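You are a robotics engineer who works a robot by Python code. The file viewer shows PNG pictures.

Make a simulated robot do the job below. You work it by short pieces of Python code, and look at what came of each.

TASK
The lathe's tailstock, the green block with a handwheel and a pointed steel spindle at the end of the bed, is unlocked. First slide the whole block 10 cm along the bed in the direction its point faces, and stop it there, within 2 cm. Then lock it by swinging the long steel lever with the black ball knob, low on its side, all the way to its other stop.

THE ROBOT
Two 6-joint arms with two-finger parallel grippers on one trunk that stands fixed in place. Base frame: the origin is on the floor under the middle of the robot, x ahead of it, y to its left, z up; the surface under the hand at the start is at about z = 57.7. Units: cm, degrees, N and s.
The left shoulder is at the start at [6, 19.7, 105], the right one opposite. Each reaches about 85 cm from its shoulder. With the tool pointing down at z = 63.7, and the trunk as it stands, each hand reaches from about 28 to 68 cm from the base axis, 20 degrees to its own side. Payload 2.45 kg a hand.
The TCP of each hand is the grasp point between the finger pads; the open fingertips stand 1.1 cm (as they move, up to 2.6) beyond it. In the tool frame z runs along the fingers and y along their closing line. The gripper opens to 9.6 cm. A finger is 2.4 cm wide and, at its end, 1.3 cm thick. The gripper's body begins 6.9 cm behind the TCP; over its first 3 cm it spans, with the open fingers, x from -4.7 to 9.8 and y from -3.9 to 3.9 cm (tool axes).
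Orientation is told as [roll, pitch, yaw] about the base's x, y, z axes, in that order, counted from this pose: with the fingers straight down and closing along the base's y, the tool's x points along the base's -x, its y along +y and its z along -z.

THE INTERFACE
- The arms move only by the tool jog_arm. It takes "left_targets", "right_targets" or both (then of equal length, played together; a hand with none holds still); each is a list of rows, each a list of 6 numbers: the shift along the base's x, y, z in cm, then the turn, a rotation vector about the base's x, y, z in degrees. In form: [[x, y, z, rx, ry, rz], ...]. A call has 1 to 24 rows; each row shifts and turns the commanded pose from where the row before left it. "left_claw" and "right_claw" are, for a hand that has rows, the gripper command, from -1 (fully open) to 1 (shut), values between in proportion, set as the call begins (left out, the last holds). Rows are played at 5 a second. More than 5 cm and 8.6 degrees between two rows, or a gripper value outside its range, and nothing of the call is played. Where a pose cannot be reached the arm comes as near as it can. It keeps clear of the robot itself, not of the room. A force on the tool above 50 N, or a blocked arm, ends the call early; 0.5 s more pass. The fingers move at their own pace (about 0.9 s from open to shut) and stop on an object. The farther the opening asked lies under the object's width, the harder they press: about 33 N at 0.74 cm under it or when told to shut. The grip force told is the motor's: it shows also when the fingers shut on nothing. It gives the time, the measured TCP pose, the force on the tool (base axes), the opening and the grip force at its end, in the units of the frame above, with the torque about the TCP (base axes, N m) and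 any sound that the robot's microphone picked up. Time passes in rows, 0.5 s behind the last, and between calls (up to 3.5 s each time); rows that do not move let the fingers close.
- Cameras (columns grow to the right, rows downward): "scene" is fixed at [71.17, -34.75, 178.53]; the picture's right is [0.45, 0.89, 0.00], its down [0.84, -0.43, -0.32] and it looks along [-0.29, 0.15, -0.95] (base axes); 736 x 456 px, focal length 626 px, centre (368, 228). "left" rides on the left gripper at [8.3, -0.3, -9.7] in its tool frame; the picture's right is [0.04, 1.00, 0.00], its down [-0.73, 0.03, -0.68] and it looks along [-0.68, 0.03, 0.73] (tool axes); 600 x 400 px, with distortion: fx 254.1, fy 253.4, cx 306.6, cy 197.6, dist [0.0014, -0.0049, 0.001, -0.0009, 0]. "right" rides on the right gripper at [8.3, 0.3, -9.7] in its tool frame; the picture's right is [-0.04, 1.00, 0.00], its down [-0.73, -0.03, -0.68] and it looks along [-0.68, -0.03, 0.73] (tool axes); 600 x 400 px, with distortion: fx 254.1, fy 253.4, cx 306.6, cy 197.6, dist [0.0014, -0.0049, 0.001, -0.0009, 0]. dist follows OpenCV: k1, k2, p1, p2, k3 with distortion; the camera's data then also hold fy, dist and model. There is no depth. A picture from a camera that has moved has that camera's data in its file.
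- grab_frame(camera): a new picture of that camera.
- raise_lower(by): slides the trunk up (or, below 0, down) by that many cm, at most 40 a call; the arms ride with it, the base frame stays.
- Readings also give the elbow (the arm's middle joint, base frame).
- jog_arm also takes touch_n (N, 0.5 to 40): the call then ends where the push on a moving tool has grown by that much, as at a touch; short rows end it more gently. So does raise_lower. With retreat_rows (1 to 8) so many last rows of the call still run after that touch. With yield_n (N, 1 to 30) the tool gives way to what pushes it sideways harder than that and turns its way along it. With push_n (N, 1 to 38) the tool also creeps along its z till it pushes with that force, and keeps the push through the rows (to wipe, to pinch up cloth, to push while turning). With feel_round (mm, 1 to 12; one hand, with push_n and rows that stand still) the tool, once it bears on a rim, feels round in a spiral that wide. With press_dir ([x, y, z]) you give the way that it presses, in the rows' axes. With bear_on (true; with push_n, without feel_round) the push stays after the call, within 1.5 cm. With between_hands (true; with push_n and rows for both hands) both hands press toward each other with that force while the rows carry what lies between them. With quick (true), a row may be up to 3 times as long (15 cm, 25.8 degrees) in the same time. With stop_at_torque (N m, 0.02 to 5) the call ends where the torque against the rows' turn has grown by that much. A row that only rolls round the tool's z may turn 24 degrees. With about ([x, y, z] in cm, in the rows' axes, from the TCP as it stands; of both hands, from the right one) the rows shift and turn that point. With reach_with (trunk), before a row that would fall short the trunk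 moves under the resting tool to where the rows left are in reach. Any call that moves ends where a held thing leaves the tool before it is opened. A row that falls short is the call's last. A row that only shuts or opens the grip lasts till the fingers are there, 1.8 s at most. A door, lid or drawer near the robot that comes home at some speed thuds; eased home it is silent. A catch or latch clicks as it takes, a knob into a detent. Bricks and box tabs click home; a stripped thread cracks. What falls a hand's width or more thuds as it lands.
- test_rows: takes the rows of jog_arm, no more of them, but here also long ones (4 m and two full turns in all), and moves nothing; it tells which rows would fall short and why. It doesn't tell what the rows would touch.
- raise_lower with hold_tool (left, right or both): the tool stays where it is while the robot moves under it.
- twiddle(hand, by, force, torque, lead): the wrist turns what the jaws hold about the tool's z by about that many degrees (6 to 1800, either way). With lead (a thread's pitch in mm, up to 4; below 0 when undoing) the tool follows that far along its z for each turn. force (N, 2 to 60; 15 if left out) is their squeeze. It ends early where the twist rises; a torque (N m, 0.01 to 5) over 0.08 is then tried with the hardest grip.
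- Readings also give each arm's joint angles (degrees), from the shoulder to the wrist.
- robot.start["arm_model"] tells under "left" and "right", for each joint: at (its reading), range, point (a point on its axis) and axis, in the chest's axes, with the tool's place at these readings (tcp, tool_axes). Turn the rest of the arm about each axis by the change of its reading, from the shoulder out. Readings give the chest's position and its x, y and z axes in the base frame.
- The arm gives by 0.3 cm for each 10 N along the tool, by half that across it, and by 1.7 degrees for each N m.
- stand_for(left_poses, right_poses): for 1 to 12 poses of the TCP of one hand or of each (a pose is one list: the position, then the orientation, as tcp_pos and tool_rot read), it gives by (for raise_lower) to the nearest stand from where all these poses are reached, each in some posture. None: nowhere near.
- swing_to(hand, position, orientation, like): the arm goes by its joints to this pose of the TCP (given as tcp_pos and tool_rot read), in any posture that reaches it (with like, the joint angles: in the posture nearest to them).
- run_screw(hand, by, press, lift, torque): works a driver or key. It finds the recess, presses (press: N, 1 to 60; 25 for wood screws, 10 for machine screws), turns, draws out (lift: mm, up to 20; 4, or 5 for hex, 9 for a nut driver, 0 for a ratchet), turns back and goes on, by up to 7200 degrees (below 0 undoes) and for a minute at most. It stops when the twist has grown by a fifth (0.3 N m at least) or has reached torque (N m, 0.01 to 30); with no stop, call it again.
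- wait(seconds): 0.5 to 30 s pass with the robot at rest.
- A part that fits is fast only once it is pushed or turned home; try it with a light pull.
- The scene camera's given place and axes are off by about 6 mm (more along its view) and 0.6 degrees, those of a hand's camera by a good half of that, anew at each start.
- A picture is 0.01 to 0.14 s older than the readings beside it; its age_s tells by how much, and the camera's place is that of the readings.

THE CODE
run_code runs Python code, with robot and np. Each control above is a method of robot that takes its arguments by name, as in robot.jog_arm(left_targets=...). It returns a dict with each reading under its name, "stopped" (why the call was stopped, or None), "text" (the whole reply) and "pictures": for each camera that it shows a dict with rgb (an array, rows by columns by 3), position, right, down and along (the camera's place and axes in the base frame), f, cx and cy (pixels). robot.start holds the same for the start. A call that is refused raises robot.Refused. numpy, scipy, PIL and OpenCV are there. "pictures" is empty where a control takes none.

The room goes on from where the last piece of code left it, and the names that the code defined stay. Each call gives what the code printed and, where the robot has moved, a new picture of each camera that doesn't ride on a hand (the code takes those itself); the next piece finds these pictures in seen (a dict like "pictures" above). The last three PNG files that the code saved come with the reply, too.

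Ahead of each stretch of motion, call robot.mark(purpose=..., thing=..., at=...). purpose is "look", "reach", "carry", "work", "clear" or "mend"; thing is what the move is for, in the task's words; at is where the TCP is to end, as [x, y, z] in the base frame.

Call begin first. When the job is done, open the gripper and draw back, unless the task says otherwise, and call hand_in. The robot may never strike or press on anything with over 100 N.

Request:
begin()

```text
The code runs in /workdir/runs/start0.
clock: 0.0
left_tcp_pos: [43.9, -2.41, 116.59]
left_tool_rot: [0.0, 0.0, 0.1]
left_wrist_force: [1.1, 0.1, -0.6]
left_ft_torque: [0.0, 0.05, 0.0]
left_grip_width: 9.6
left_finger_force: 0.1
left_joint angles: [-40.6, 32.7, 0.0, 68.2, -15.1, 92.4, 41.8]
left_elbow: [21.66, 15.7, 134.28]
right_tcp_pos: [44.58, -36.22, 118.48]
right_tool_rot: [0.0, 0.0, -0.1]
right_wrist_force: [0.8, 0.1, -0.2]
right_ft_torque: [0.05, -0.01, 0.0]
right_grip_width: 9.59
right_finger_force: 0.1
right_joint angles: [4.8, 12.8, 0.0, 69.3, -20.1, 95.7, -7.2]
right_elbow: [17.21, -31.7, 134.75]
trunk travel left (down, up): [-52.5, 6.5]
chest position: [0.05, 0.06, 104.87]
chest axes: [[1.0, 0.0, -0.0005], [0.0, 1.0, 0.0], [0.0005, 0.0, 1.0]]
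at 0 s; pictures: scene
```

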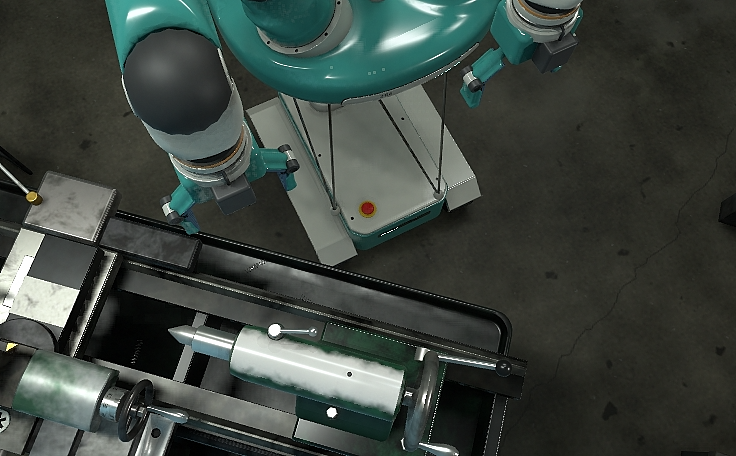

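```python
from PIL import Image
import cv2
print(robot.start.keys())
print(robot.start['arm_model'])
P={}
for c in ['scene','left','right']:
    r=robot.grab_frame(camera=c)
    print(r.keys(), r['text'])
    p=r['pictures'][c]
    P[c]=p
    print({k:v for k,v in p.items() if k!='rgb'})
    im=Image.fromarray(p['rgb']); im=im.resize((im.width*2,im.height*2),Image.LANCZOS); im.save(f'{c}0.png')
```

```text
dict_keys(['stopped', 'text', 'clock', 'left_tcp_pos', 'left_tool_rot', 'left_wrist_force', 'left_ft_torque', 'left_grip_width', 'left_finger_force', 'left_joint angles', 'left_elbow', 'right_tcp_pos', 'right_tool_rot', 'right_wrist_force', 'right_ft_torque', 'right_grip_width', 'right_finger_force', 'right_joint angles', 'right_elbow', 'trunk travel left (down, up)', 'chest position', 'chest axes', 'pictures', 'arm_model'])
{'left': {'at': [-40.62, 32.71, 0.0, 68.22, -15.1, 92.36, 41.76], 'range': [[-129.0, 129.0], [-84.0, 118.0], [0.0, 0.0], [2.0, 147.0], [-164.0, 164.0], [-115.0, 115.0], [-172.0, 172.0]], 'point': [[5.95, 14.3, -14.7], [5.94, 19.72, 0.15], [10.06, 19.3, 9.3], [21.93, 15.83, 29.53], [29.24, 10.54, 33.33], [43.69, -2.36, 34.13], [43.7, -2.36, 27.13]], 'axis': [[-0.0005, 0.3429, 0.9394], [0.6511, 0.7131, -0.26], [0.0, 0.0, 0.0], [0.6511, 0.7131, -0.26], [-0.7453, 0.6654, -0.0415], [0.666, 0.7459, 0.0003], [-0.0005, 0.0001, 1.0]], 'slides': [False, False, False, False, False, False, False], 'tcp': [43.7, -2.36, 11.97], 'tool_axes': [[-1.0, 0.0, -0.0005], [0.0, 1.0, -0.0001], [0.0005, -0.0001, -1.0]]}, 'right': {'at': [4.84, 12.82, 0.0, 69.33, -20.07, 95.72, -7.24], 'range': [[-129.0, 129.0], [-84.0, 118.0], [0.0, 0.0], [2.0, 147.0], [-164.0, 164.0], [-115.0, 115.0], [-172.0, 172.0]], 'point': [[5.95, -14.29, -14.7], [5.94, -19.72, 0.15], [8.16, -23.25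, 9.29], [16.78, -31.5, 29.77], [25.3, -33.81, 34.0], [44.44, -36.25, 35.94], [44.45, -36.25, 28.94]], 'axis': [[0.0005, 0.3429, -0.9394], [0.0843, 0.936, 0.3417], [0.0, 0.0, 0.0], [0.0843, 0.936, 0.3417], [0.9871, -0.1254, 0.1001], [0.126, 0.992, 0.0002], [0.0006, 0.0002, -1.0]], 'slides': [False, False, False, False, False, False, False], 'tcp': [44.46, -36.24, 13.78], 'tool_axes': [[-1.0, 0.0, -0.0006], [0.0, 1.0, 0.0001], [0.0006, 0.0002, -1.0]]}}
dict_keys(['stopped', 'text', 'taken', 'pictures']) taken
{'position': array([ 71.17, -34.75, 178.53]), 'right': array([0.4496, 0.8932, 0.    ]), 'down': array([ 0.8449, -0.4252, -0.3246]), 'along': array([-0.2899,  0.1459, -0.9459]), 'f': 626.4, 'cx': 368.0, 'cy': 228.0, 'age_s': 0.075}
dict_keys(['stopped', 'text', 'taken', 'pictures']) taken
{'position': array([ 35.36,  -2.72, 126.19]), 'right': array([-4.050e-02,  9.992e-01, -7.000e-04]), 'down': array([0.733 , 0.0302, 0.6795]), 'along': array([ 0.679 ,  0.027 , -0.7336]), 'f': 254.1, 'cx': 306.6, 'cy': 197.6, 'fy': 253.4, 'dist': array([ 0.0014, -0.0049,  0.001 , -0.0009,  0.    ]), 'model': 'radial', 'age_s': 0.041}
dict_keys(['stopped', 'text', 'taken', 'pictures']) taken
{'position': array([ 36.15, -35.8 , 128.12]), 'right': array([0.041 , 0.9992, 0.0014]), 'down': array([ 0.7335, -0.0311,  0.679 ]), 'along': array([ 0.6784, -0.0268, -0.7341]), 'f': 254.1, 'cx': 306.6, 'cy': 197.6, 'fy': 253.4, 'dist': array([ 0.0014, -0.0049,  0.001 , -0.0009,  0.    ]), 'model': 'radial', 'age_s': 0.043}
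at 0 s; pictures: scene0.png, left0.png, right0.png
```

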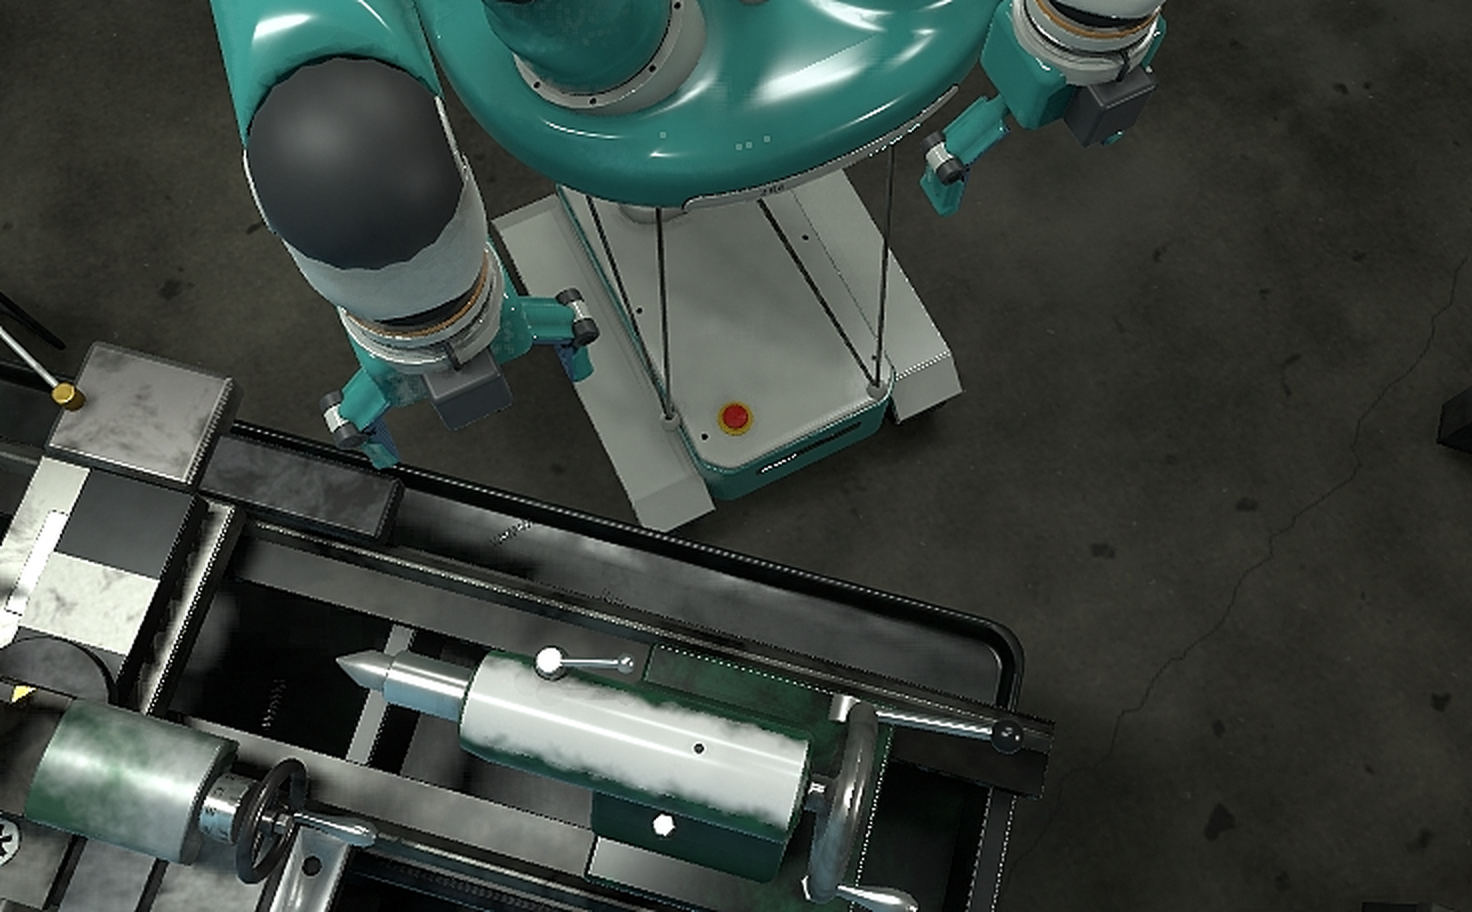

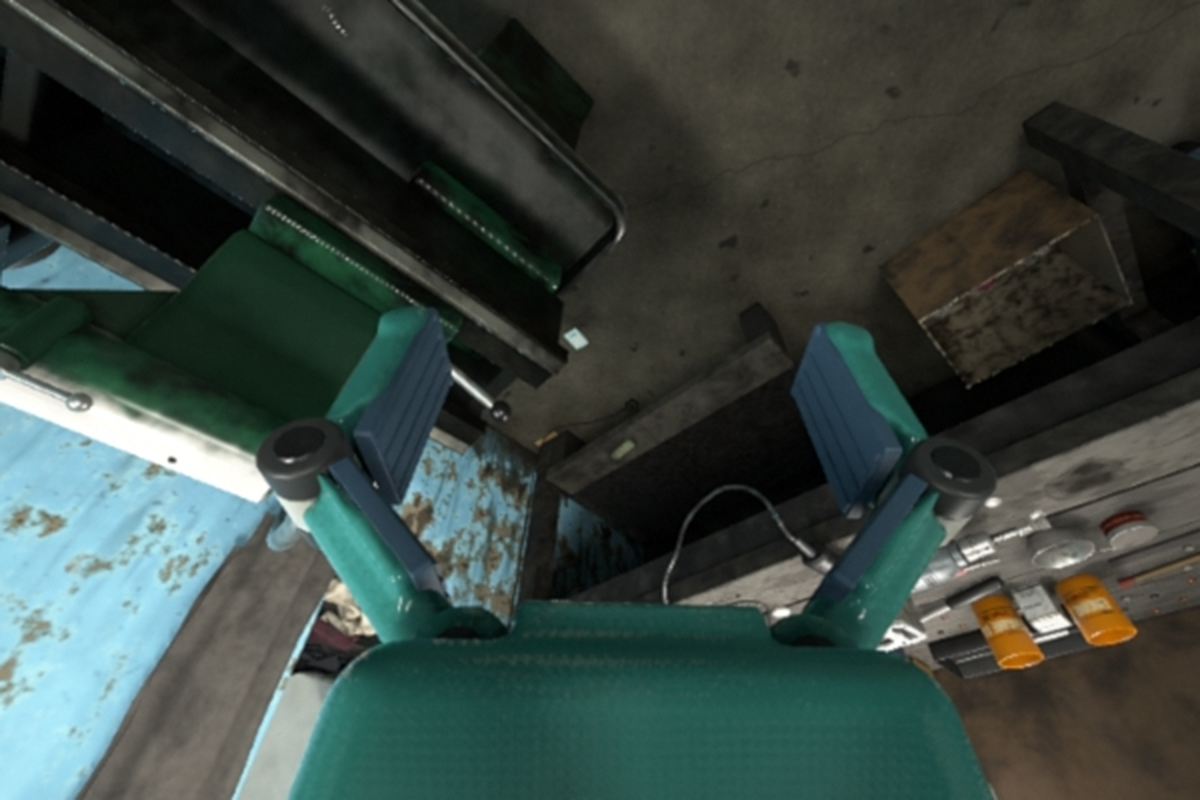

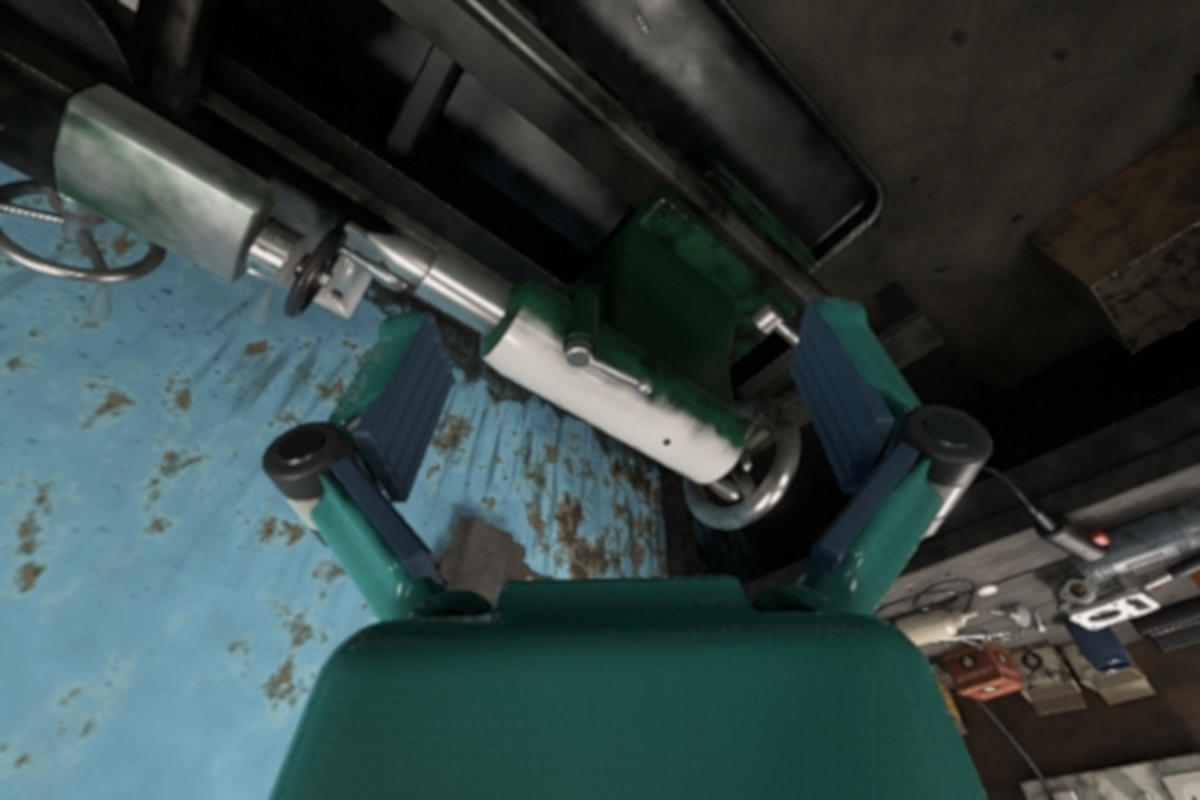

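```python
def crop(p,box,s,name,gamma=1.0,grid=20):
    from PIL import ImageDraw
    a=p['rgb'].astype(float)/255
    a=(a**gamma*255).astype(np.uint8)
    im=Image.fromarray(a).crop(box); im=im.resize((im.width*s,im.height*s),Image.BICUBIC)
    d=ImageDraw.Draw(im)
    if grid:
        for x in range((box[0]//grid+1)*grid,box[2],grid):
            X=(x-box[0]+0.5)*s; d.line([(X,0),(X,8)],fill=(255,255,0)); d.text((X+2,8),str(x),fill=(255,255,0))
        for y in range((box[1]//grid+1)*grid,box[3],grid):
            Y=(y-box[1]+0.5)*s; d.line([(0,Y),(8,Y)],fill=(255,255,0)); d.text((10,Y-5),str(y),fill=(255,255,0))
    im.save(name)
crop(P['scene'],(150,290,550,456),4,'a.png',0.6)
crop(P['left'],(0,60,320,290),4,'b.png',0.6)
crop(P['right'],(150,70,450,280),5,'c.png',0.6)
```

```text
at 0 s; pictures: a.png, b.png, c.png
```

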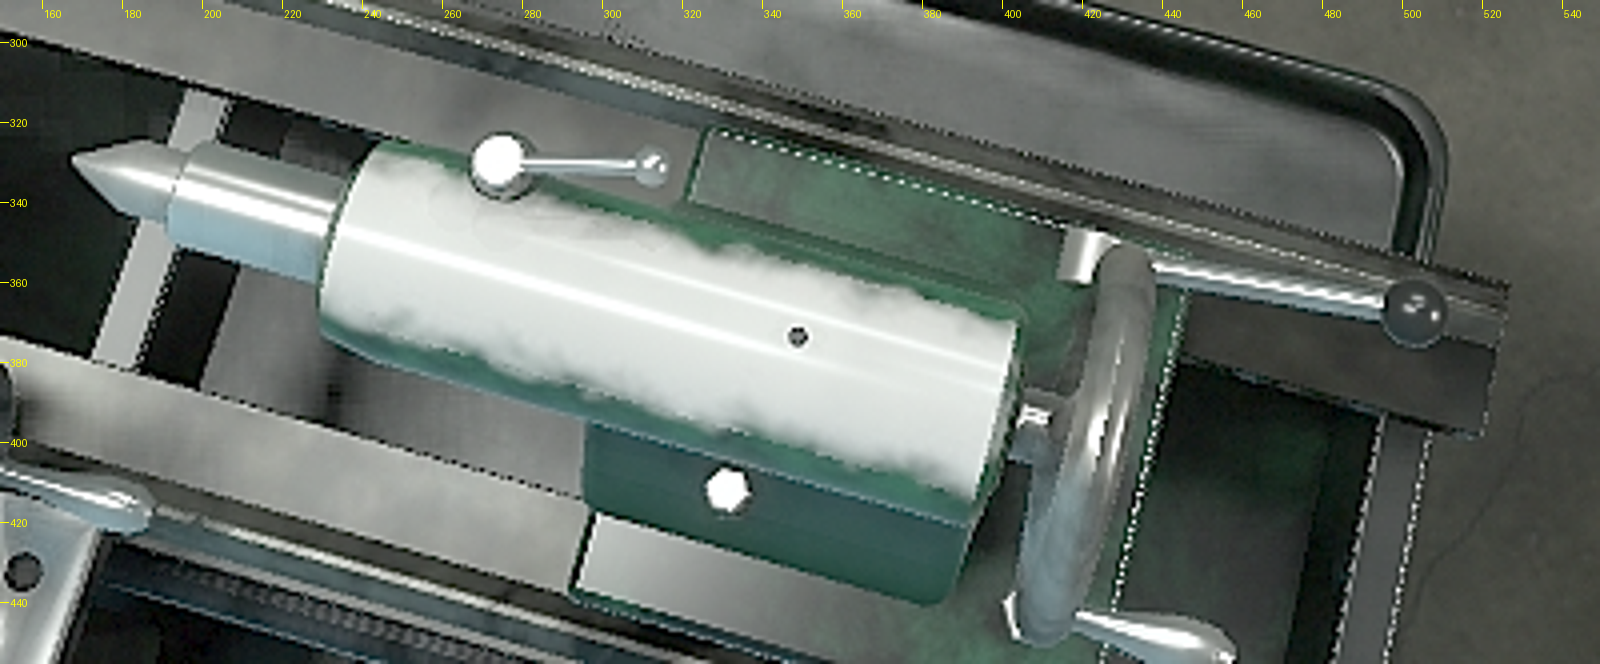

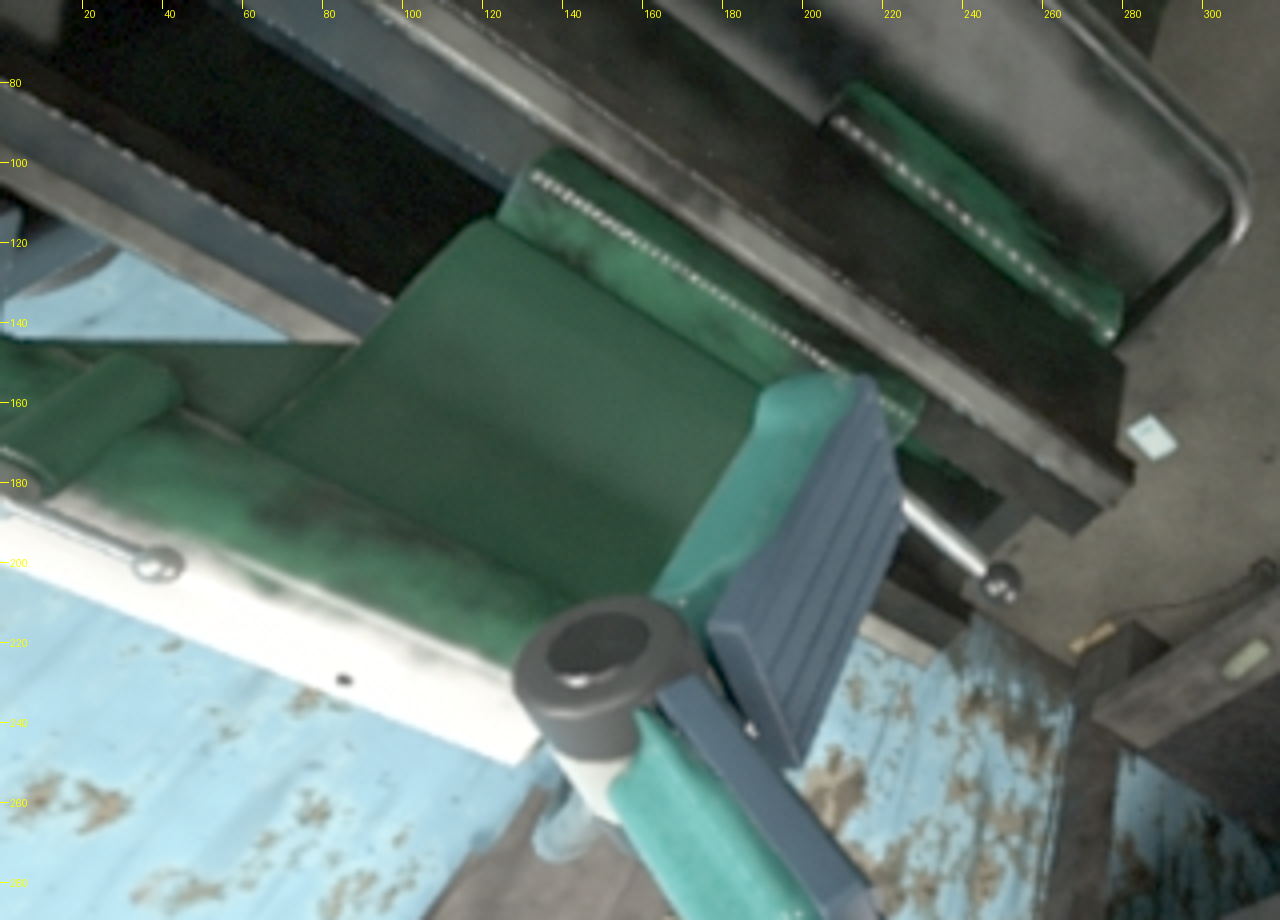

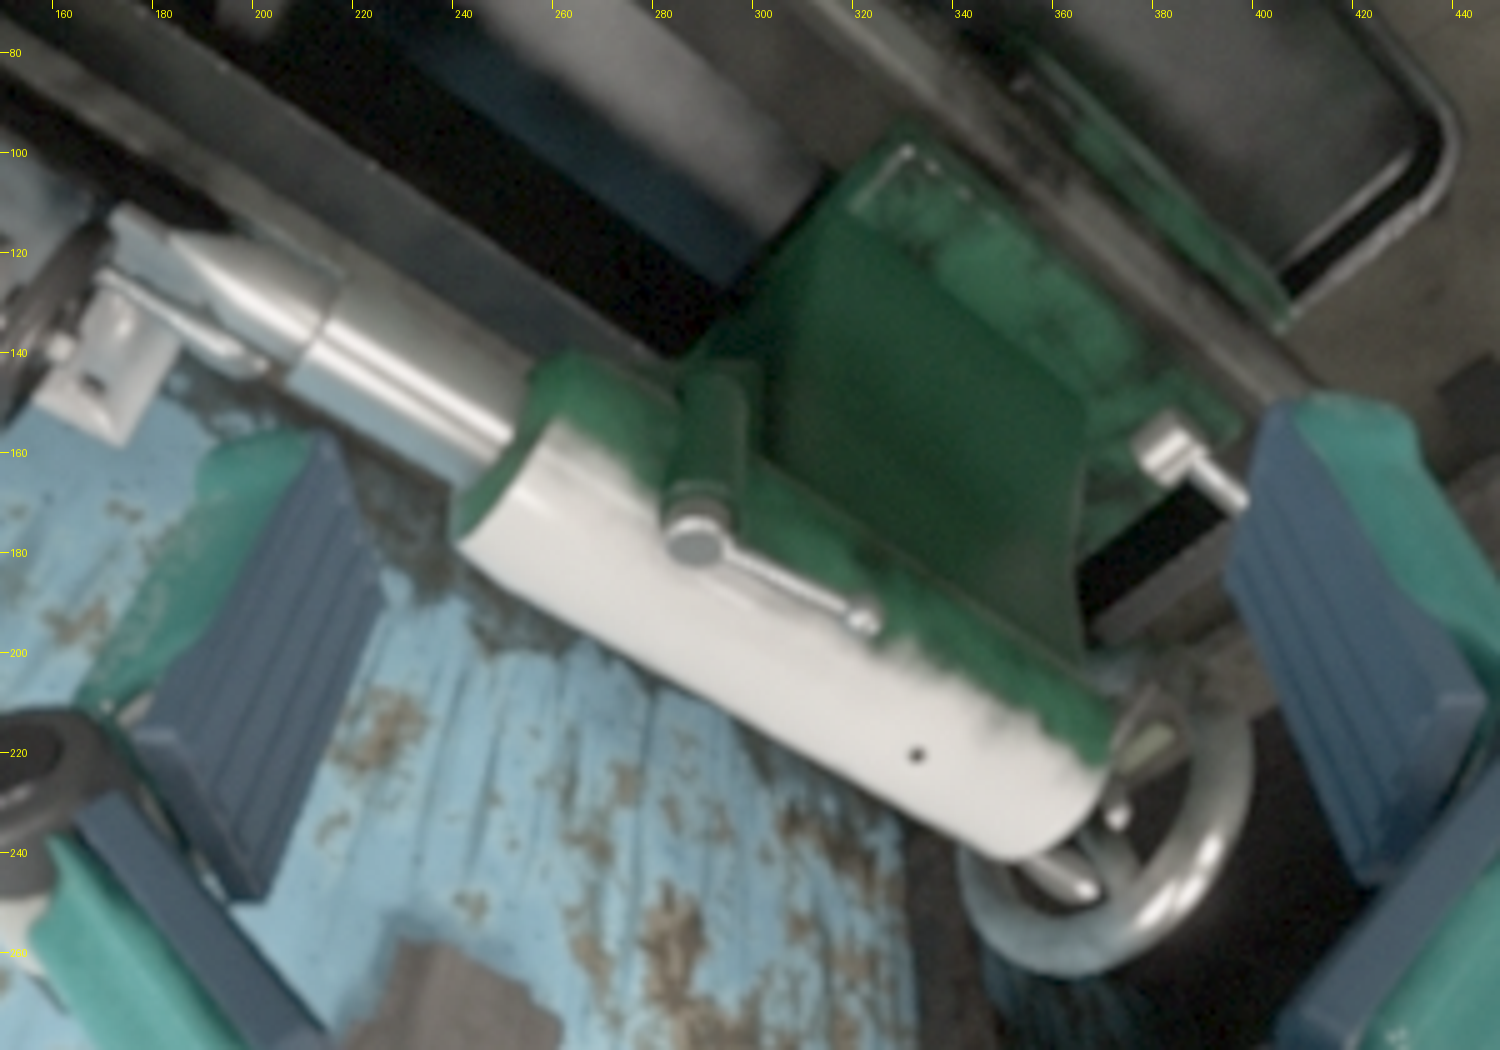

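```python
def ray(p,u,v):
    if 'dist' in p:
        K=np.array([[p['f'],0,p['cx']],[0,p['fy'],p['cy']],[0,0,1]])
        x,y=cv2.undistortPoints(np.array([[[u,v]]],float),K,np.array(p['dist']))[0,0]
    else:
        x=(u-p['cx'])/p['f']; y=(v-p['cy'])/p['f']
    d=p['along']+x*p['right']+y*p['down']
    return np.array(p['position']),d/np.linalg.norm(d)
def proj(p,X):
    d=np.array(X,float)-p['position']; z=d@p['along']; x=d@p['right']/z; y=d@p['down']/z
    if 'dist' in p:
        k1,k2,p1,p2,k3=p['dist']; r2=x*x+y*y; f=1+k1*r2+k2*r2*r2
        x,y=x*f+2*p1*x*y+p2*(r2+2*x*x), y*f+p1*(r2+2*y*y)+2*p2*x*y
    return np.array([p['cx']+p['f']*x,p['cy']+p.get('fy',p['f'])*y])
def tri(obs):
    A=np.zeros((3,3));b=np.zeros(3)
    for p,(u,v) in obs:
        o,d=ray(p,u,v); M=np.eye(3)-np.outer(d,d); A+=M;b+=M@o
    X=np.linalg.solve(A,b)
    return X,[np.round(proj(p,X)-np.array(uv),1) for p,uv in obs]
def onz(p,u,v,z):
    o,d=ray(p,u,v); return o+d*(z-o[2])/d[2]
S,L,R=P['scene'],P['left'],P['right']
F={'oil':[(S,(348.75,373.5)),(L,(85.5,229.5)),(R,(332.9,220.5))],
'smallball':[(S,(312.25,331.25)),(L,(38.75,200.5)),(R,(321.5,192.9))],
'smallhub':[(S,(273.75,329.5)),(R,(288.5,178.9))],
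'tip':[(S,(167.5,329.25)),(R,(183.9,116.5))],
'ball':[(S,(503.25,368)),(L,(249.25,205.5))],
'hub':[(S,(420.75,353.5)),(R,(382.5,158.9))],
'basecorner':[(S,(327,321.5)),(L,(133.25,102.5)),(R,(331.1,99.5))],
'bedend':[(S,(526.5,360.5)),(L,(282.5,179))],
'wheelhandle':[(S,(456,454)),(R,(368,247.5))],
}
X={}
for k,o in F.items():
    X[k],e=tri(o); print(k,X[k].round(2),e)
```

```text
oil [ 63.69 -32.97 103.24] [array([4.1, 2.2]), array([-5.1, -1.1]), array([ 0.7, -0.8])]
smallball [ 57.44 -34.7  104.06] [array([4.2, 2.4]), array([-6.3, -1.1]), array([ 0.4, -1.2])]
smallhub [ 54.83 -38.84 104.54] [array([ 1.3, -0.5]), array([-1.4,  0. ])]
tip [ 48.22 -50.59 100.75] [array([ 3.7, -0. ]), array([-4.4, -0.7])]
ball [ 71.05 -13.13  90.1 ] [array([ 3.7, -0. ]), array([-2.3, -1.2])]
hub [ 63.77 -22.59  88.13] [array([0., 0.]), array([-0., -0.])]
basecorner [ 53.5  -32.02  83.83] [array([4.8, 3. ]), array([-5.5, -2. ]), array([ 0.9, -1.9])]
bedend [71.6  -7.16 80.73] [array([ 2.9, -0.1]), array([-1.7, -0.9])]
wheelhandle [ 77.01 -25.73  98.68] [array([ 1. , -0.8]), array([-0.8,  0. ])]
at 0 s; pictures: none, as the robot has not moved
```

```python
from scipy.optimize import least_squares
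from scipy.spatial.transform import Rotation as Ro
def adj(p,dv):
    q=dict(p); Rm=Ro.from_rotvec(np.radians(dv[3:6])).as_matrix()
    q['position']=p['position']+dv[:3]
    for k in ['right','down','along']: q[k]=Rm@p[k]
    return q
names=list(F.keys())
cams=[S,L,R]
def idx(p): return [i for i,c in enumerate(cams) if c is p][0]
def res(v):
    cs=[adj(c,v[6*i:6*i+6]) for i,c in enumerate(cams)]
    r=[]
    for j,k in enumerate(names):
        Xp=v[18+3*j:21+3*j]
        for p,uv in F[k]:
            r+=list((proj(cs[idx(p)],Xp)-uv)/(0.5 if k in('oil','smallball','ball','smallhub') else 1.2))
    r+=list(v[:3]/0.45)+list(v[3:6]/0.4)
    for i in (1,2): r+=list(v[6*i:6*i+3]/0.25)+list(v[6*i+3:6*i+6]/0.25)
    return np.array(r)
v0=np.concatenate([np.zeros(18)]+[X[k] for k in names])
sol=least_squares(res,v0); v=sol.x
print(v[:18].reshape(3,6).round(2), sol.cost)
for j,k in enumerate(names): print(k,v[18+3*j:21+3*j].round(2))
for c,n in((L,'left'),(R,'right')):
    st=robot.start; tcp=np.array(st[n+'_tcp_pos'])
    for y in(-4.8,4.8):
        print(n,[proj(c,tcp+np.array([-x,y,-1.1])).round(1) for x in (1.2,-1.2)])
crop(S,(390,320,540,456),8,'a.png',0.6,10)
crop(R,(340,120,430,270),7,'b.png',0.55,10)
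crop(L,(180,130,300,230),9,'c.png',0.55,10)
```

```text
[[ 0.31  0.07 -0.09  0.2  -0.56  0.08]
 [-0.03 -0.06 -0.01 -0.06  0.08 -0.02]
 [-0.07  0.04  0.04  0.01  0.04 -0.04]] 2.988680231984924
oil [ 64.27 -32.98 102.84]
smallball [ 57.95 -34.72 103.65]
smallhub [ 55.67 -38.77 103.4 ]
tip [ 48.84 -50.87  99.4 ]
ball [ 71.97 -13.03  89.37]
hub [ 64.83 -22.01  86.5 ]
basecorner [ 54.02 -32.01  83.01]
bedend [72.63 -6.9  79.67]
wheelhandle [ 78.17 -25.38  97.8 ]
left [array([211. , 157.2]), array([220.2, 192.9])]
left [array([400.8, 163.8]), array([388.7, 198. ])]
right [array([209.5, 161.8]), array([222.1, 196.5])]
right [array([399.9, 155.2]), array([391. , 191.2])]
at 0 s; pictures: a.png, b.png, c.png
```

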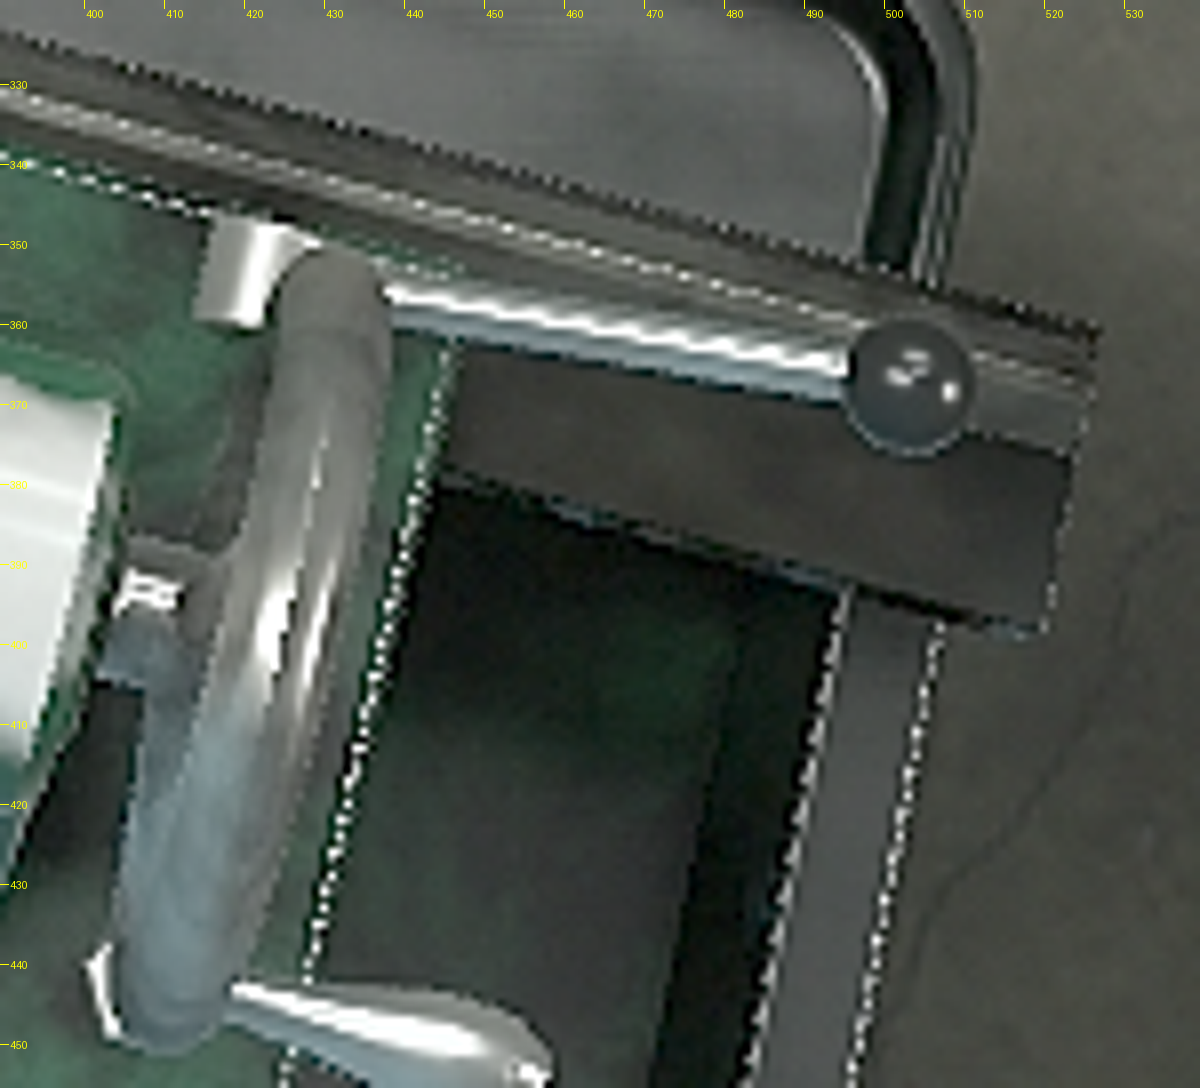

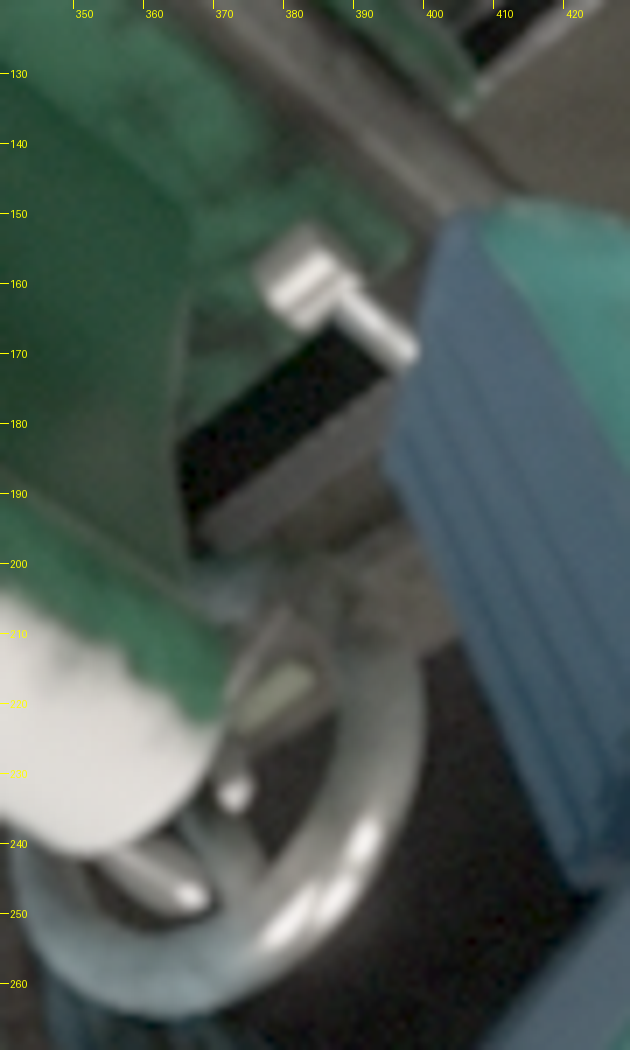

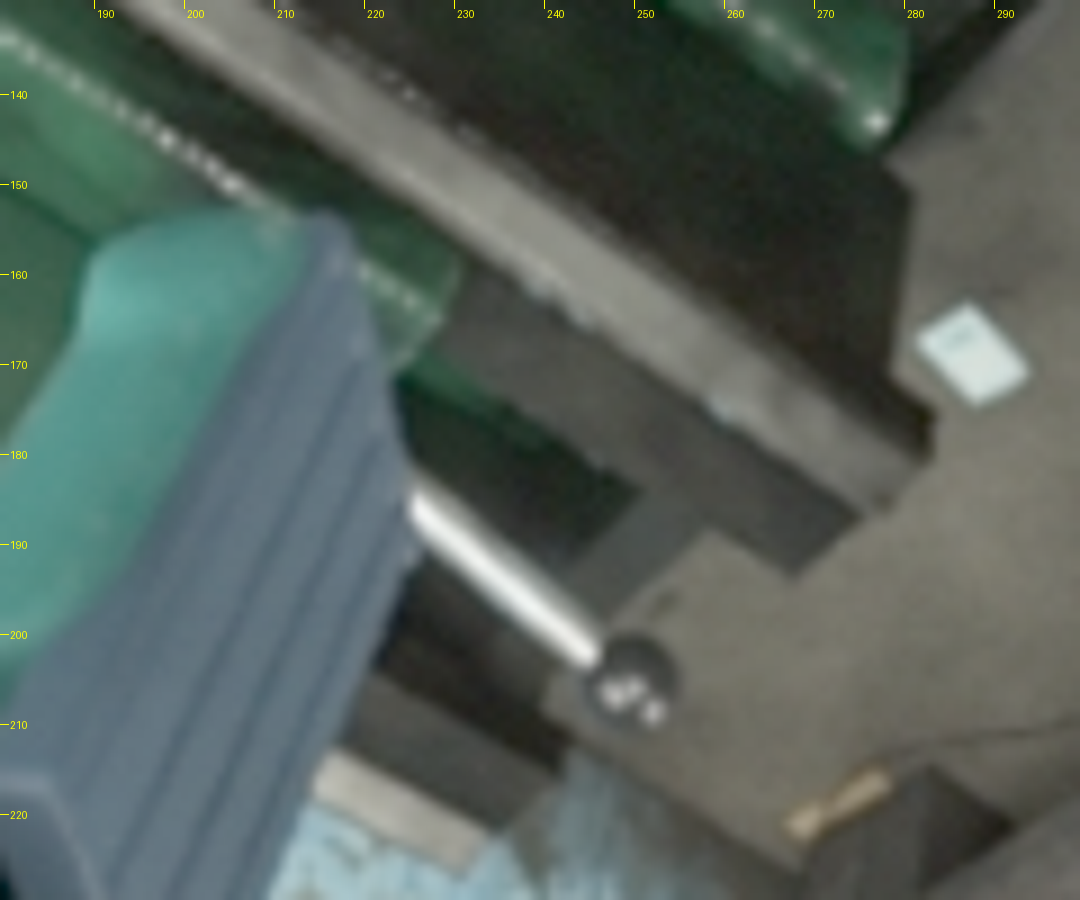

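```python
S1,L1,R1=[adj(c,v[6*i:6*i+6]) for i,c in enumerate(cams)]
X1={k:v[18+3*j:21+3*j] for j,k in enumerate(names)}
for a_,b_ in [((150,297),(520,398.5)),((150,373),(295,413.5)),((330,322),(445,354))]:
    A=onz(S1,*a_,80);B=onz(S1,*b_,80); d=B-A; print(A.round(1),B.round(1),np.degrees(np.arctan2(d[1],d[0])))
d=X1['oil']-X1['tip'];print(np.degrees(np.arctan2(d[1],d[0])))
ang=49.0
a=np.array([np.cos(np.radians(ang)),np.sin(np.radians(ang)),0]); n=np.array([-a[1],a[0],0]); ez=np.array([0,0,1.])
O=X1['oil'].copy();O[2]=0
def T(x): x=np.array(x)-O; return np.array([x@a,x@n,x[2]]).round(2)
for k in X1: print(k,T(X1[k]))
for nm,uv,z in [('barrel front near',(244,325),99.7),('barrel front far',(230,372),99.7),('barrel rear near',(404,365),99.7),('barrel rear far',(392,415),99.7),('wheel near',(431,351),99.7),('wheel far',(410,451),99.7),('wheel mid',(425,400),105)]:
    print(nm,T(onz(S1,*uv,z)))
print(robot.test_rows(right_targets=[[19.9,3.5,-6.5,0,0,49],[0,0,-11.7,0,0,0],list(-10*a)+[0,0,0],[0,0,12,0,0,0]])['text'])
```

```text
[ 37.2 -55.5  80. ] [ 77.1 -10.8  80. ] 48.26647278473557
[ 48.4 -59.7  80. ] [ 63.8 -42.3  80. ] 48.50478125829044
[ 53.6 -31.6  80. ] [ 66.1 -17.8  80. ] 47.894895326318725
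49.22768950804632
oil [  0.     0.   102.84]
smallball [ -5.46   3.63 103.65]
smallhub [-10.01   2.69 103.4 ]
tip [-2.362e+01 -9.000e-02  9.940e+01]
ball [20.1   7.28 89.37]
hub [ 8.64  6.77 86.5 ]
basecorner [-5.99  8.37 83.01]
bedend [25.17 10.8  79.67]
wheelhandle [14.86 -5.51 97.8 ]
barrel front near [-14.45   2.77  99.7 ]
barrel front far [-14.32  -3.18  99.7 ]
barrel rear near [ 6.2   2.97 99.7 ]
barrel rear far [ 6.17 -3.16 99.7 ]
wheel near [ 9.07  5.47 99.7 ]
wheel far [ 9.2 -6.6 99.7]
wheel mid [  9.22  -0.88 105.  ]
right hand would fall short: row 1, 2, 4 (row 1: joint 5 at its end (1 is at the shoulder); short by 6.5 cm and 15.0 degrees; the last pose is in reach with the trunk moved by 5.0 cm; with reach_with the robot looks for a place from which the rows are in reach)
at 0 s; pictures: scene
```

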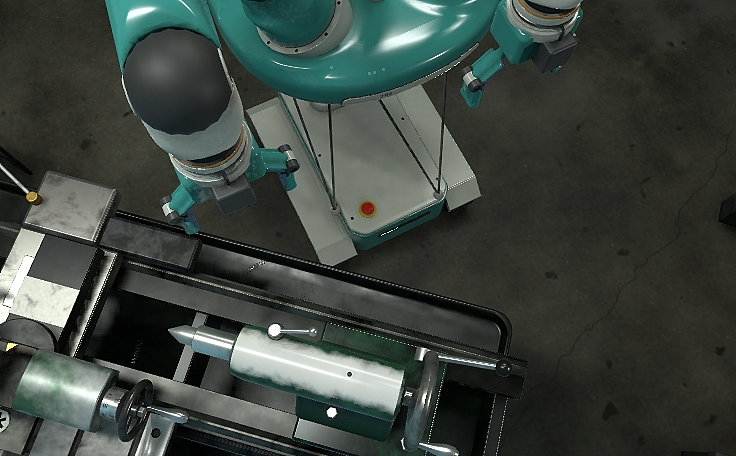

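```python
ang=48.4
a=np.array([np.cos(np.radians(ang)),np.sin(np.radians(ang)),0]); n=np.array([-a[1],a[0],0])
R0=np.diag([-1.,1,-1])
def rpy2R(r): return Ro.from_euler('xyz',r,degrees=True).as_matrix()@R0
def R2rpy(Rm): return Ro.from_matrix(Rm@R0.T).as_euler('xyz',degrees=True)
def rv(ax,deg): return Ro.from_rotvec(np.array(ax)*np.radians(deg)).as_matrix()
AM=robot.start['arm_model']
def fk(h,q,chest):
    m=AM[h]; Rm=np.eye(3); t=np.zeros(3); pts=[]
    for i in range(7):
        ax=np.array(m['axis'][i]); p=np.array(m['point'][i])
        pts.append(Rm@p+t+chest)
        if np.linalg.norm(ax)<0.1: continue
        Ri=rv(ax/np.linalg.norm(ax),q[i]-m['at'][i])
        t=Rm@(p-Ri@p)+t; Rm=Rm@Ri
    return Rm@np.array(m['tcp'])+t+chest, Rm@np.array(m['tool_axes']).T, np.array(pts)
ch0=np.array(robot.start['chest position'])
print(fk('right',AM['right']['at'],ch0)[:2])
def ik(h,pos,Rt,chest,q0=None):
    m=AM[h]; q0=np.array(m['at'] if q0 is None else q0,float); I=[0,1,3,4,5,6]
    rg=np.array(m['range'])[I]
    def f(x):
        q=np.zeros(7);q[I]=x; p,Rm,_=fk(h,q,chest)
        return np.r_[p-pos,np.degrees(Ro.from_matrix(Rm@Rt.T).as_rotvec())*0.3]
    s=least_squares(f,np.clip(q0[I],rg[:,0]+.01,rg[:,1]-.01),bounds=(rg[:,0],rg[:,1]))
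    q=np.zeros(7);q[I]=s.x; return q,np.linalg.norm(s.fun)
G=O+np.array([0,0,100.0])+0.5*a
for dz in (0,3,6):
  for ta,tn in ((0,0),(10,0),(20,0),(0,10),(10,10),(15,5)):
    Rt=rv(a,-ta)@rv(n,-tn)@rpy2R([0,0,ang])
    out=[]
    for p in (G-9*Rt[:,2],G,G-10*a,G-10*a-9*Rt[:,2]):
        q,e=ik('right',p,Rt,ch0+[0,0,dz]); out.append((round(e,1),int(q[3]),int(q[5])))
    print(dz,ta,tn,Rt[:,2].round(2),out)
```

```text
(array([ 44.51, -36.18, 118.65]), array([[-1.e+00,  0.e+00,  6.e-04],
       [ 0.e+00,  1.e+00,  2.e-04],
       [-6.e-04,  1.e-04, -1.e+00]]))
0 0 0 [ 0.  0. -1.] [(np.float64(2.0), 13, 102), (np.float64(0.0), 13, 99), (np.float64(0.0), 54, 79), (np.float64(0.0), 30, 99)]
0 10 0 [ 0.13 -0.12 -0.98] [(np.float64(0.0), 37, 88), (np.float64(0.0), 50, 73), (np.float64(0.0), 70, 63), (np.float64(0.0), 61, 77)]
0 20 0 [ 0.26 -0.23 -0.94] [(np.float64(0.0), 63, 70), (np.float64(0.0), 66, 59), (np.float64(0.0), 82, 51), (np.float64(0.0), 80, 62)]
0 0 10 [ 0.12  0.13 -0.98] [(np.float64(0.4), 13, 101), (np.float64(0.0), 40, 80), (np.float64(0.0), 60, 71), (np.float64(0.0), 45, 88)]
0 10 10 [ 0.24  0.02 -0.97] [(np.float64(0.0), 54, 74), (np.float64(0.0), 60, 62), (np.float64(0.0), 74, 55), (np.float64(0.0), 69, 68)]
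0 15 5 [ 0.25 -0.11 -0.96] [(np.float64(0.0), 59, 71), (np.float64(0.0), 63, 60), (np.float64(0.0), 79, 52), (np.float64(0.0), 75, 64)]
3 0 0 [ 0.  0. -1.] [(np.float64(1.2), 13, 101), (np.float64(0.0), 30, 87), (np.float64(0.0), 58, 74), (np.float64(0.0), 42, 91)]
3 10 0 [ 0.13 -0.12 -0.98] [(np.float64(0.0), 46, 81), (np.float64(0.0), 54, 68), (np.float64(0.0), 73, 59), (np.float64(0.0), 67, 71)]
3 20 0 [ 0.26 -0.23 -0.94] [(np.float64(0.0), 68, 64), (np.float64(0.0), 69, 55), (np.float64(0.0), 85, 46), (np.float64(0.0), 84, 57)]
3 0 10 [ 0.12  0.13 -0.98] [(np.float64(0.0), 28, 92), (np.float64(0.0), 46, 74), (np.float64(0.0), 64, 66), (np.float64(0.0), 52, 81)]
3 10 10 [ 0.24  0.02 -0.97] [(np.float64(0.0), 60, 68), (np.float64(0.0), 63, 57), (np.float64(0.0), 77, 51), (np.float64(0.0), 73, 62)]
3 15 5 [ 0.25 -0.11 -0.96] [(np.float64(0.0), 64, 65), (np.float64(0.0), 66, 55), (np.float64(0.0), 81, 48), (np.float64(0.0), 79, 59)]
6 0 0 [ 0.  0. -1.] [(np.float64(0.6), 13, 100), (np.float64(0.0), 37, 81), (np.float64(0.0), 61, 69), (np.float64(0.0), 49, 84)]
6 10 0 [ 0.13 -0.12 -0.98] [(np.float64(0.0), 52, 75), (np.float64(0.0), 58, 64), (np.float64(0.0), 75, 55), (np.float64(0.0), 71, 66)]
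6 20 0 [ 0.26 -0.23 -0.94] [(np.float64(0.0), 72, 60), (np.float64(0.0), 71, 51), (np.float64(0.0), 87, 42), (np.float64(0.0), 88, 52)]
6 0 10 [ 0.12  0.13 -0.98] [(np.float64(0.0), 38, 83), (np.float64(0.0), 49, 69), (np.float64(0.0), 66, 62), (np.float64(0.0), 58, 76)]
6 10 10 [ 0.24  0.02 -0.97] [(np.float64(0.0), 65, 62), (np.float64(0.0), 66, 53), (np.float64(0.0), 80, 46), (np.float64(0.0), 78, 57)]
6 15 5 [ 0.25 -0.11 -0.96] [(np.float64(0.0), 69, 60), (np.float64(0.0), 69, 51), (np.float64(0.0), 84, 43), (np.float64(0.0), 83, 54)]
at 0 s; pictures: none, as the robot has not moved
```

```python
def onlat(p,u,v,lat):
    o,d=ray(p,u,v); return o+d*(lat-(o-O)@n)/(d@n)
def onal(p,u,v,al):
    o,d=ray(p,u,v); return o+d*(al-(o-O)@a)/(d@a)
print('col foot L',T(onz(L1,122,114,83)),T(onz(L1,188,155,83)))
print('col foot R',T(onz(R1,318,112,83)),T(onz(R1,366,150,83)))
for lat in (1.5,2,2.5,3):
    print(lat,T(onlat(L1,62,170,lat)),T(onlat(L1,140,210,lat)),T(onlat(R1,303,162,lat)),T(onlat(R1,366,203,lat)))
print('far foot',T(onz(S1,296,416,83)),T(onz(S1,383,440,83)),T(onz(S1,293,438,83)))
print(T(tri([(L1,(62,170)),(R1,(302,163))])[0]))
print(T(tri([(L1,(122,114)),(R1,(317,112))])[0]))
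Rg=rv(a,-10)@rpy2R([0,0,ang])
print(R2rpy(Rg), np.degrees(Ro.from_matrix(Rg@rpy2R(robot.start['right_tool_rot']).T).as_rotvec()))
```

```text
col foot L [-6.67  4.78 83.  ] [ 5.8   4.81 83.  ]
col foot R [-6.36  5.   83.  ] [ 6.67  5.09 83.  ]
1.5 [-6.89  1.5  96.66] [ 4.3   1.5  97.13] [-6.97  1.5  95.73] [ 7.5   1.5  95.37]
2 [-6.76  2.   97.03] [ 4.29  2.   97.49] [-7.36  2.   96.65] [ 6.7   2.   96.29]
2.5 [-6.64  2.5  97.39] [ 4.28  2.5  97.85] [-7.75  2.5  97.56] [ 5.9   2.5  97.22]
3 [-6.51  3.   97.76] [ 4.27  3.   98.21] [-8.14  3.   98.47] [ 5.11  3.   98.14]
far foot [-6.73 -6.12 83.  ] [ 6.37 -6.05 83.  ] [-6.25 -9.14 83.  ]
[-7.07  1.43 96.39]
[-6.6   4.97 83.25]
[-10.    0.   48.4] [-9.40241863 -4.21575594 48.37380817]
at 0 s; pictures: none, as the robot has not moved
```

```python
from scipy.spatial.transform import Slerp
state=dict(robot.start)
def upd(r):
    global state
    state.update({k:v for k,v in r.items()})
    return r
def pose(h): return np.array(state[h+'_tcp_pos'],float),rpy2R(state[h+'_tool_rot'])
def rows_from(poses,p0,Ra):
    rows=[]
    for p,Rm in poses:
        rows.append([float(x) for x in np.r_[p-p0,np.degrees(Ro.from_matrix(Rm@Ra.T).as_rotvec())]]); p0,Ra=p,Rm
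    return rows
def ease(N): 
    t=np.arange(1,N+1)/N; return 0.5*t+0.5*(3*t*t-2*t**3)
def line(p0,Ra,p1,Rb,N):
    sl=Slerp([0,1],Ro.from_matrix([Ra,Rb]))
    return [(p0+(p1-p0)*s,sl(min(s,1)).as_matrix()) for s in ease(N)]
C=O+np.array([0,0,99.7])+0.5*a-0.1*n
pre=C-10.5*Rg[:,2]
p0,Ra=pose('right')
rows=rows_from(line(p0,Ra,pre,Rg,10),p0,Ra)
t=robot.test_rows(right_targets=rows); print(t['text'])
if 'short' not in t['text'] or 'no row' in t['text']:
    robot.mark(purpose='reach',thing='tailstock',at=[float(x) for x in C])
    r=upd(robot.jog_arm(right_targets=rows)); print(r['text'])
    R2=robot.grab_frame(camera='right')['pictures']['right']
    crop(R2,(0,0,600,400),2,'a.png',0.7,20)
```

```text
every row is in reach
clock: 2.5
left_tcp_pos: [43.88, -2.34, 116.71]
left_tool_rot: [0.0, 0.1, 0.1]
left_wrist_force: [-0.4, -0.9, -0.3]
left_ft_torque: [-0.01, 0.03, 0.02]
left_grip_width: 9.6
left_finger_force: 0.1
left_joint angles: [-40.6, 32.7, 0.0, 68.3, -15.1, 92.3, 41.7]
left_elbow: [21.99, 15.85, 134.25]
right_tcp_pos: [63.3, -31.5, 109.84]
right_tool_rot: [-9.9, 0.0, 48.5]
right_wrist_force: [0.3, -0.7, -0.2]
right_ft_torque: [-0.02, 0.01, 0.0]
right_grip_width: 9.59
right_finger_force: 0.1
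right_joint angles: [-0.5, 46.0, 0.0, 35.8, -26.5, 90.1, -51.3]
right_elbow: [32.4, -26.79, 124.36]
right joints allow a turn about the tool's z of: [220.0, -120.0]
trunk travel left (down, up): [-52.5, 6.5]
chest position: [0.08, 0.06, 104.87]
chest axes: [[1.0, 0.0, -0.0009], [0.0, 1.0, 0.0], [0.0009, 0.0, 1.0]]
at 2 s; pictures: scene, a.png
```

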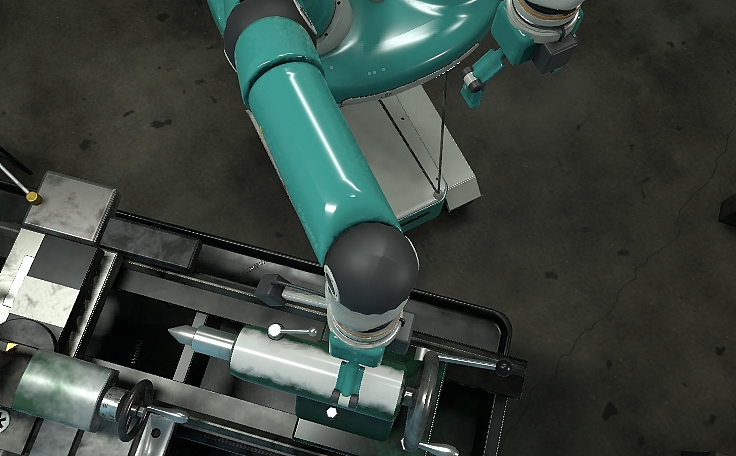

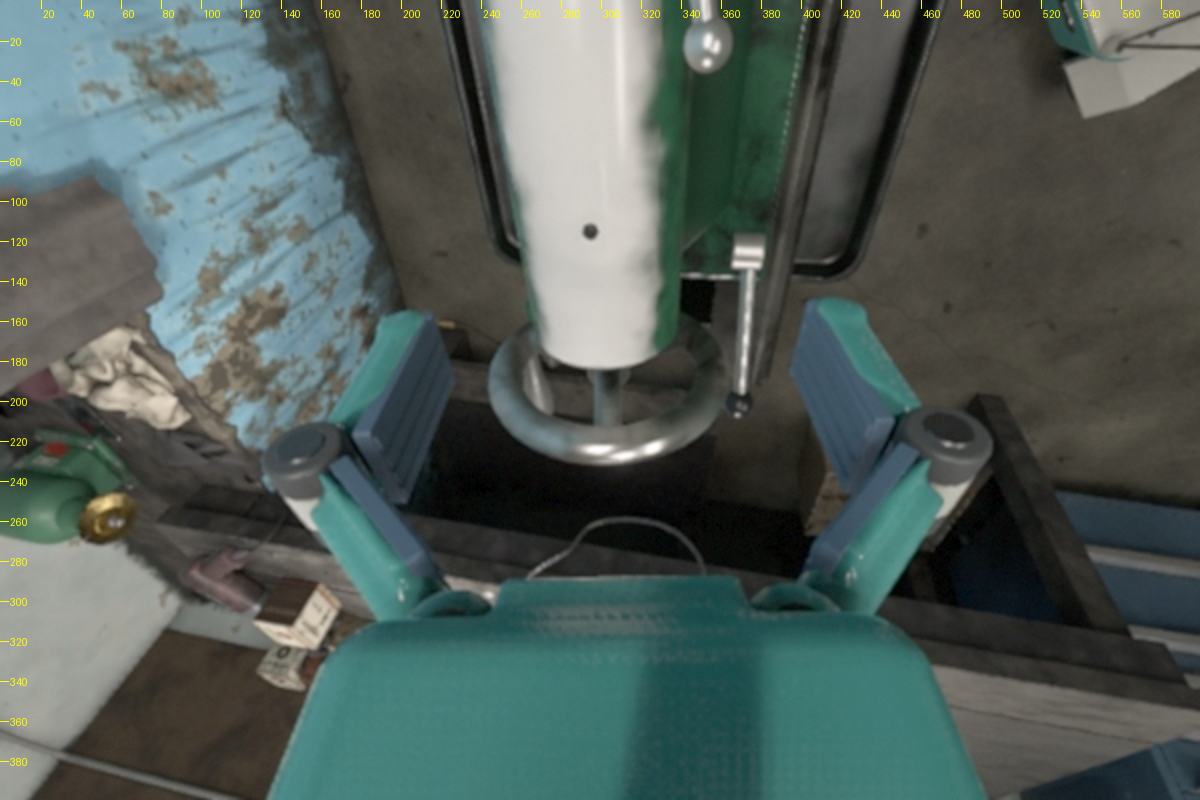

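```python
crop(R2,(230,0,410,240),5,'a.png',0.7,10)
def two(p,name):
    a1=Image.fromarray(p['rgb']).crop((120,140,240,260)).resize((720,720),Image.BICUBIC)
    a2=Image.fromarray(p['rgb']).crop((385,140,505,260)).resize((720,720),Image.BICUBIC)
    im=Image.new('RGB',(1440,720)); im.paste(a1,(0,0)); im.paste(a2,(720,0)); im=im.point(lambda x:int(255*(x/255)**0.7)); im.save(name)
two(R2,'b.png'); two(L,'c.png')
for k in ['oil','smallball','hub','ball']: print(k,proj(R2,X1[k]).round(1))
```

```text
oil [296.1 118.2]
smallball [354.2  27. ]
hub [374.3 126.1]
ball [368.3 201.9]
at 2 s; pictures: a.png, b.png, c.png
```

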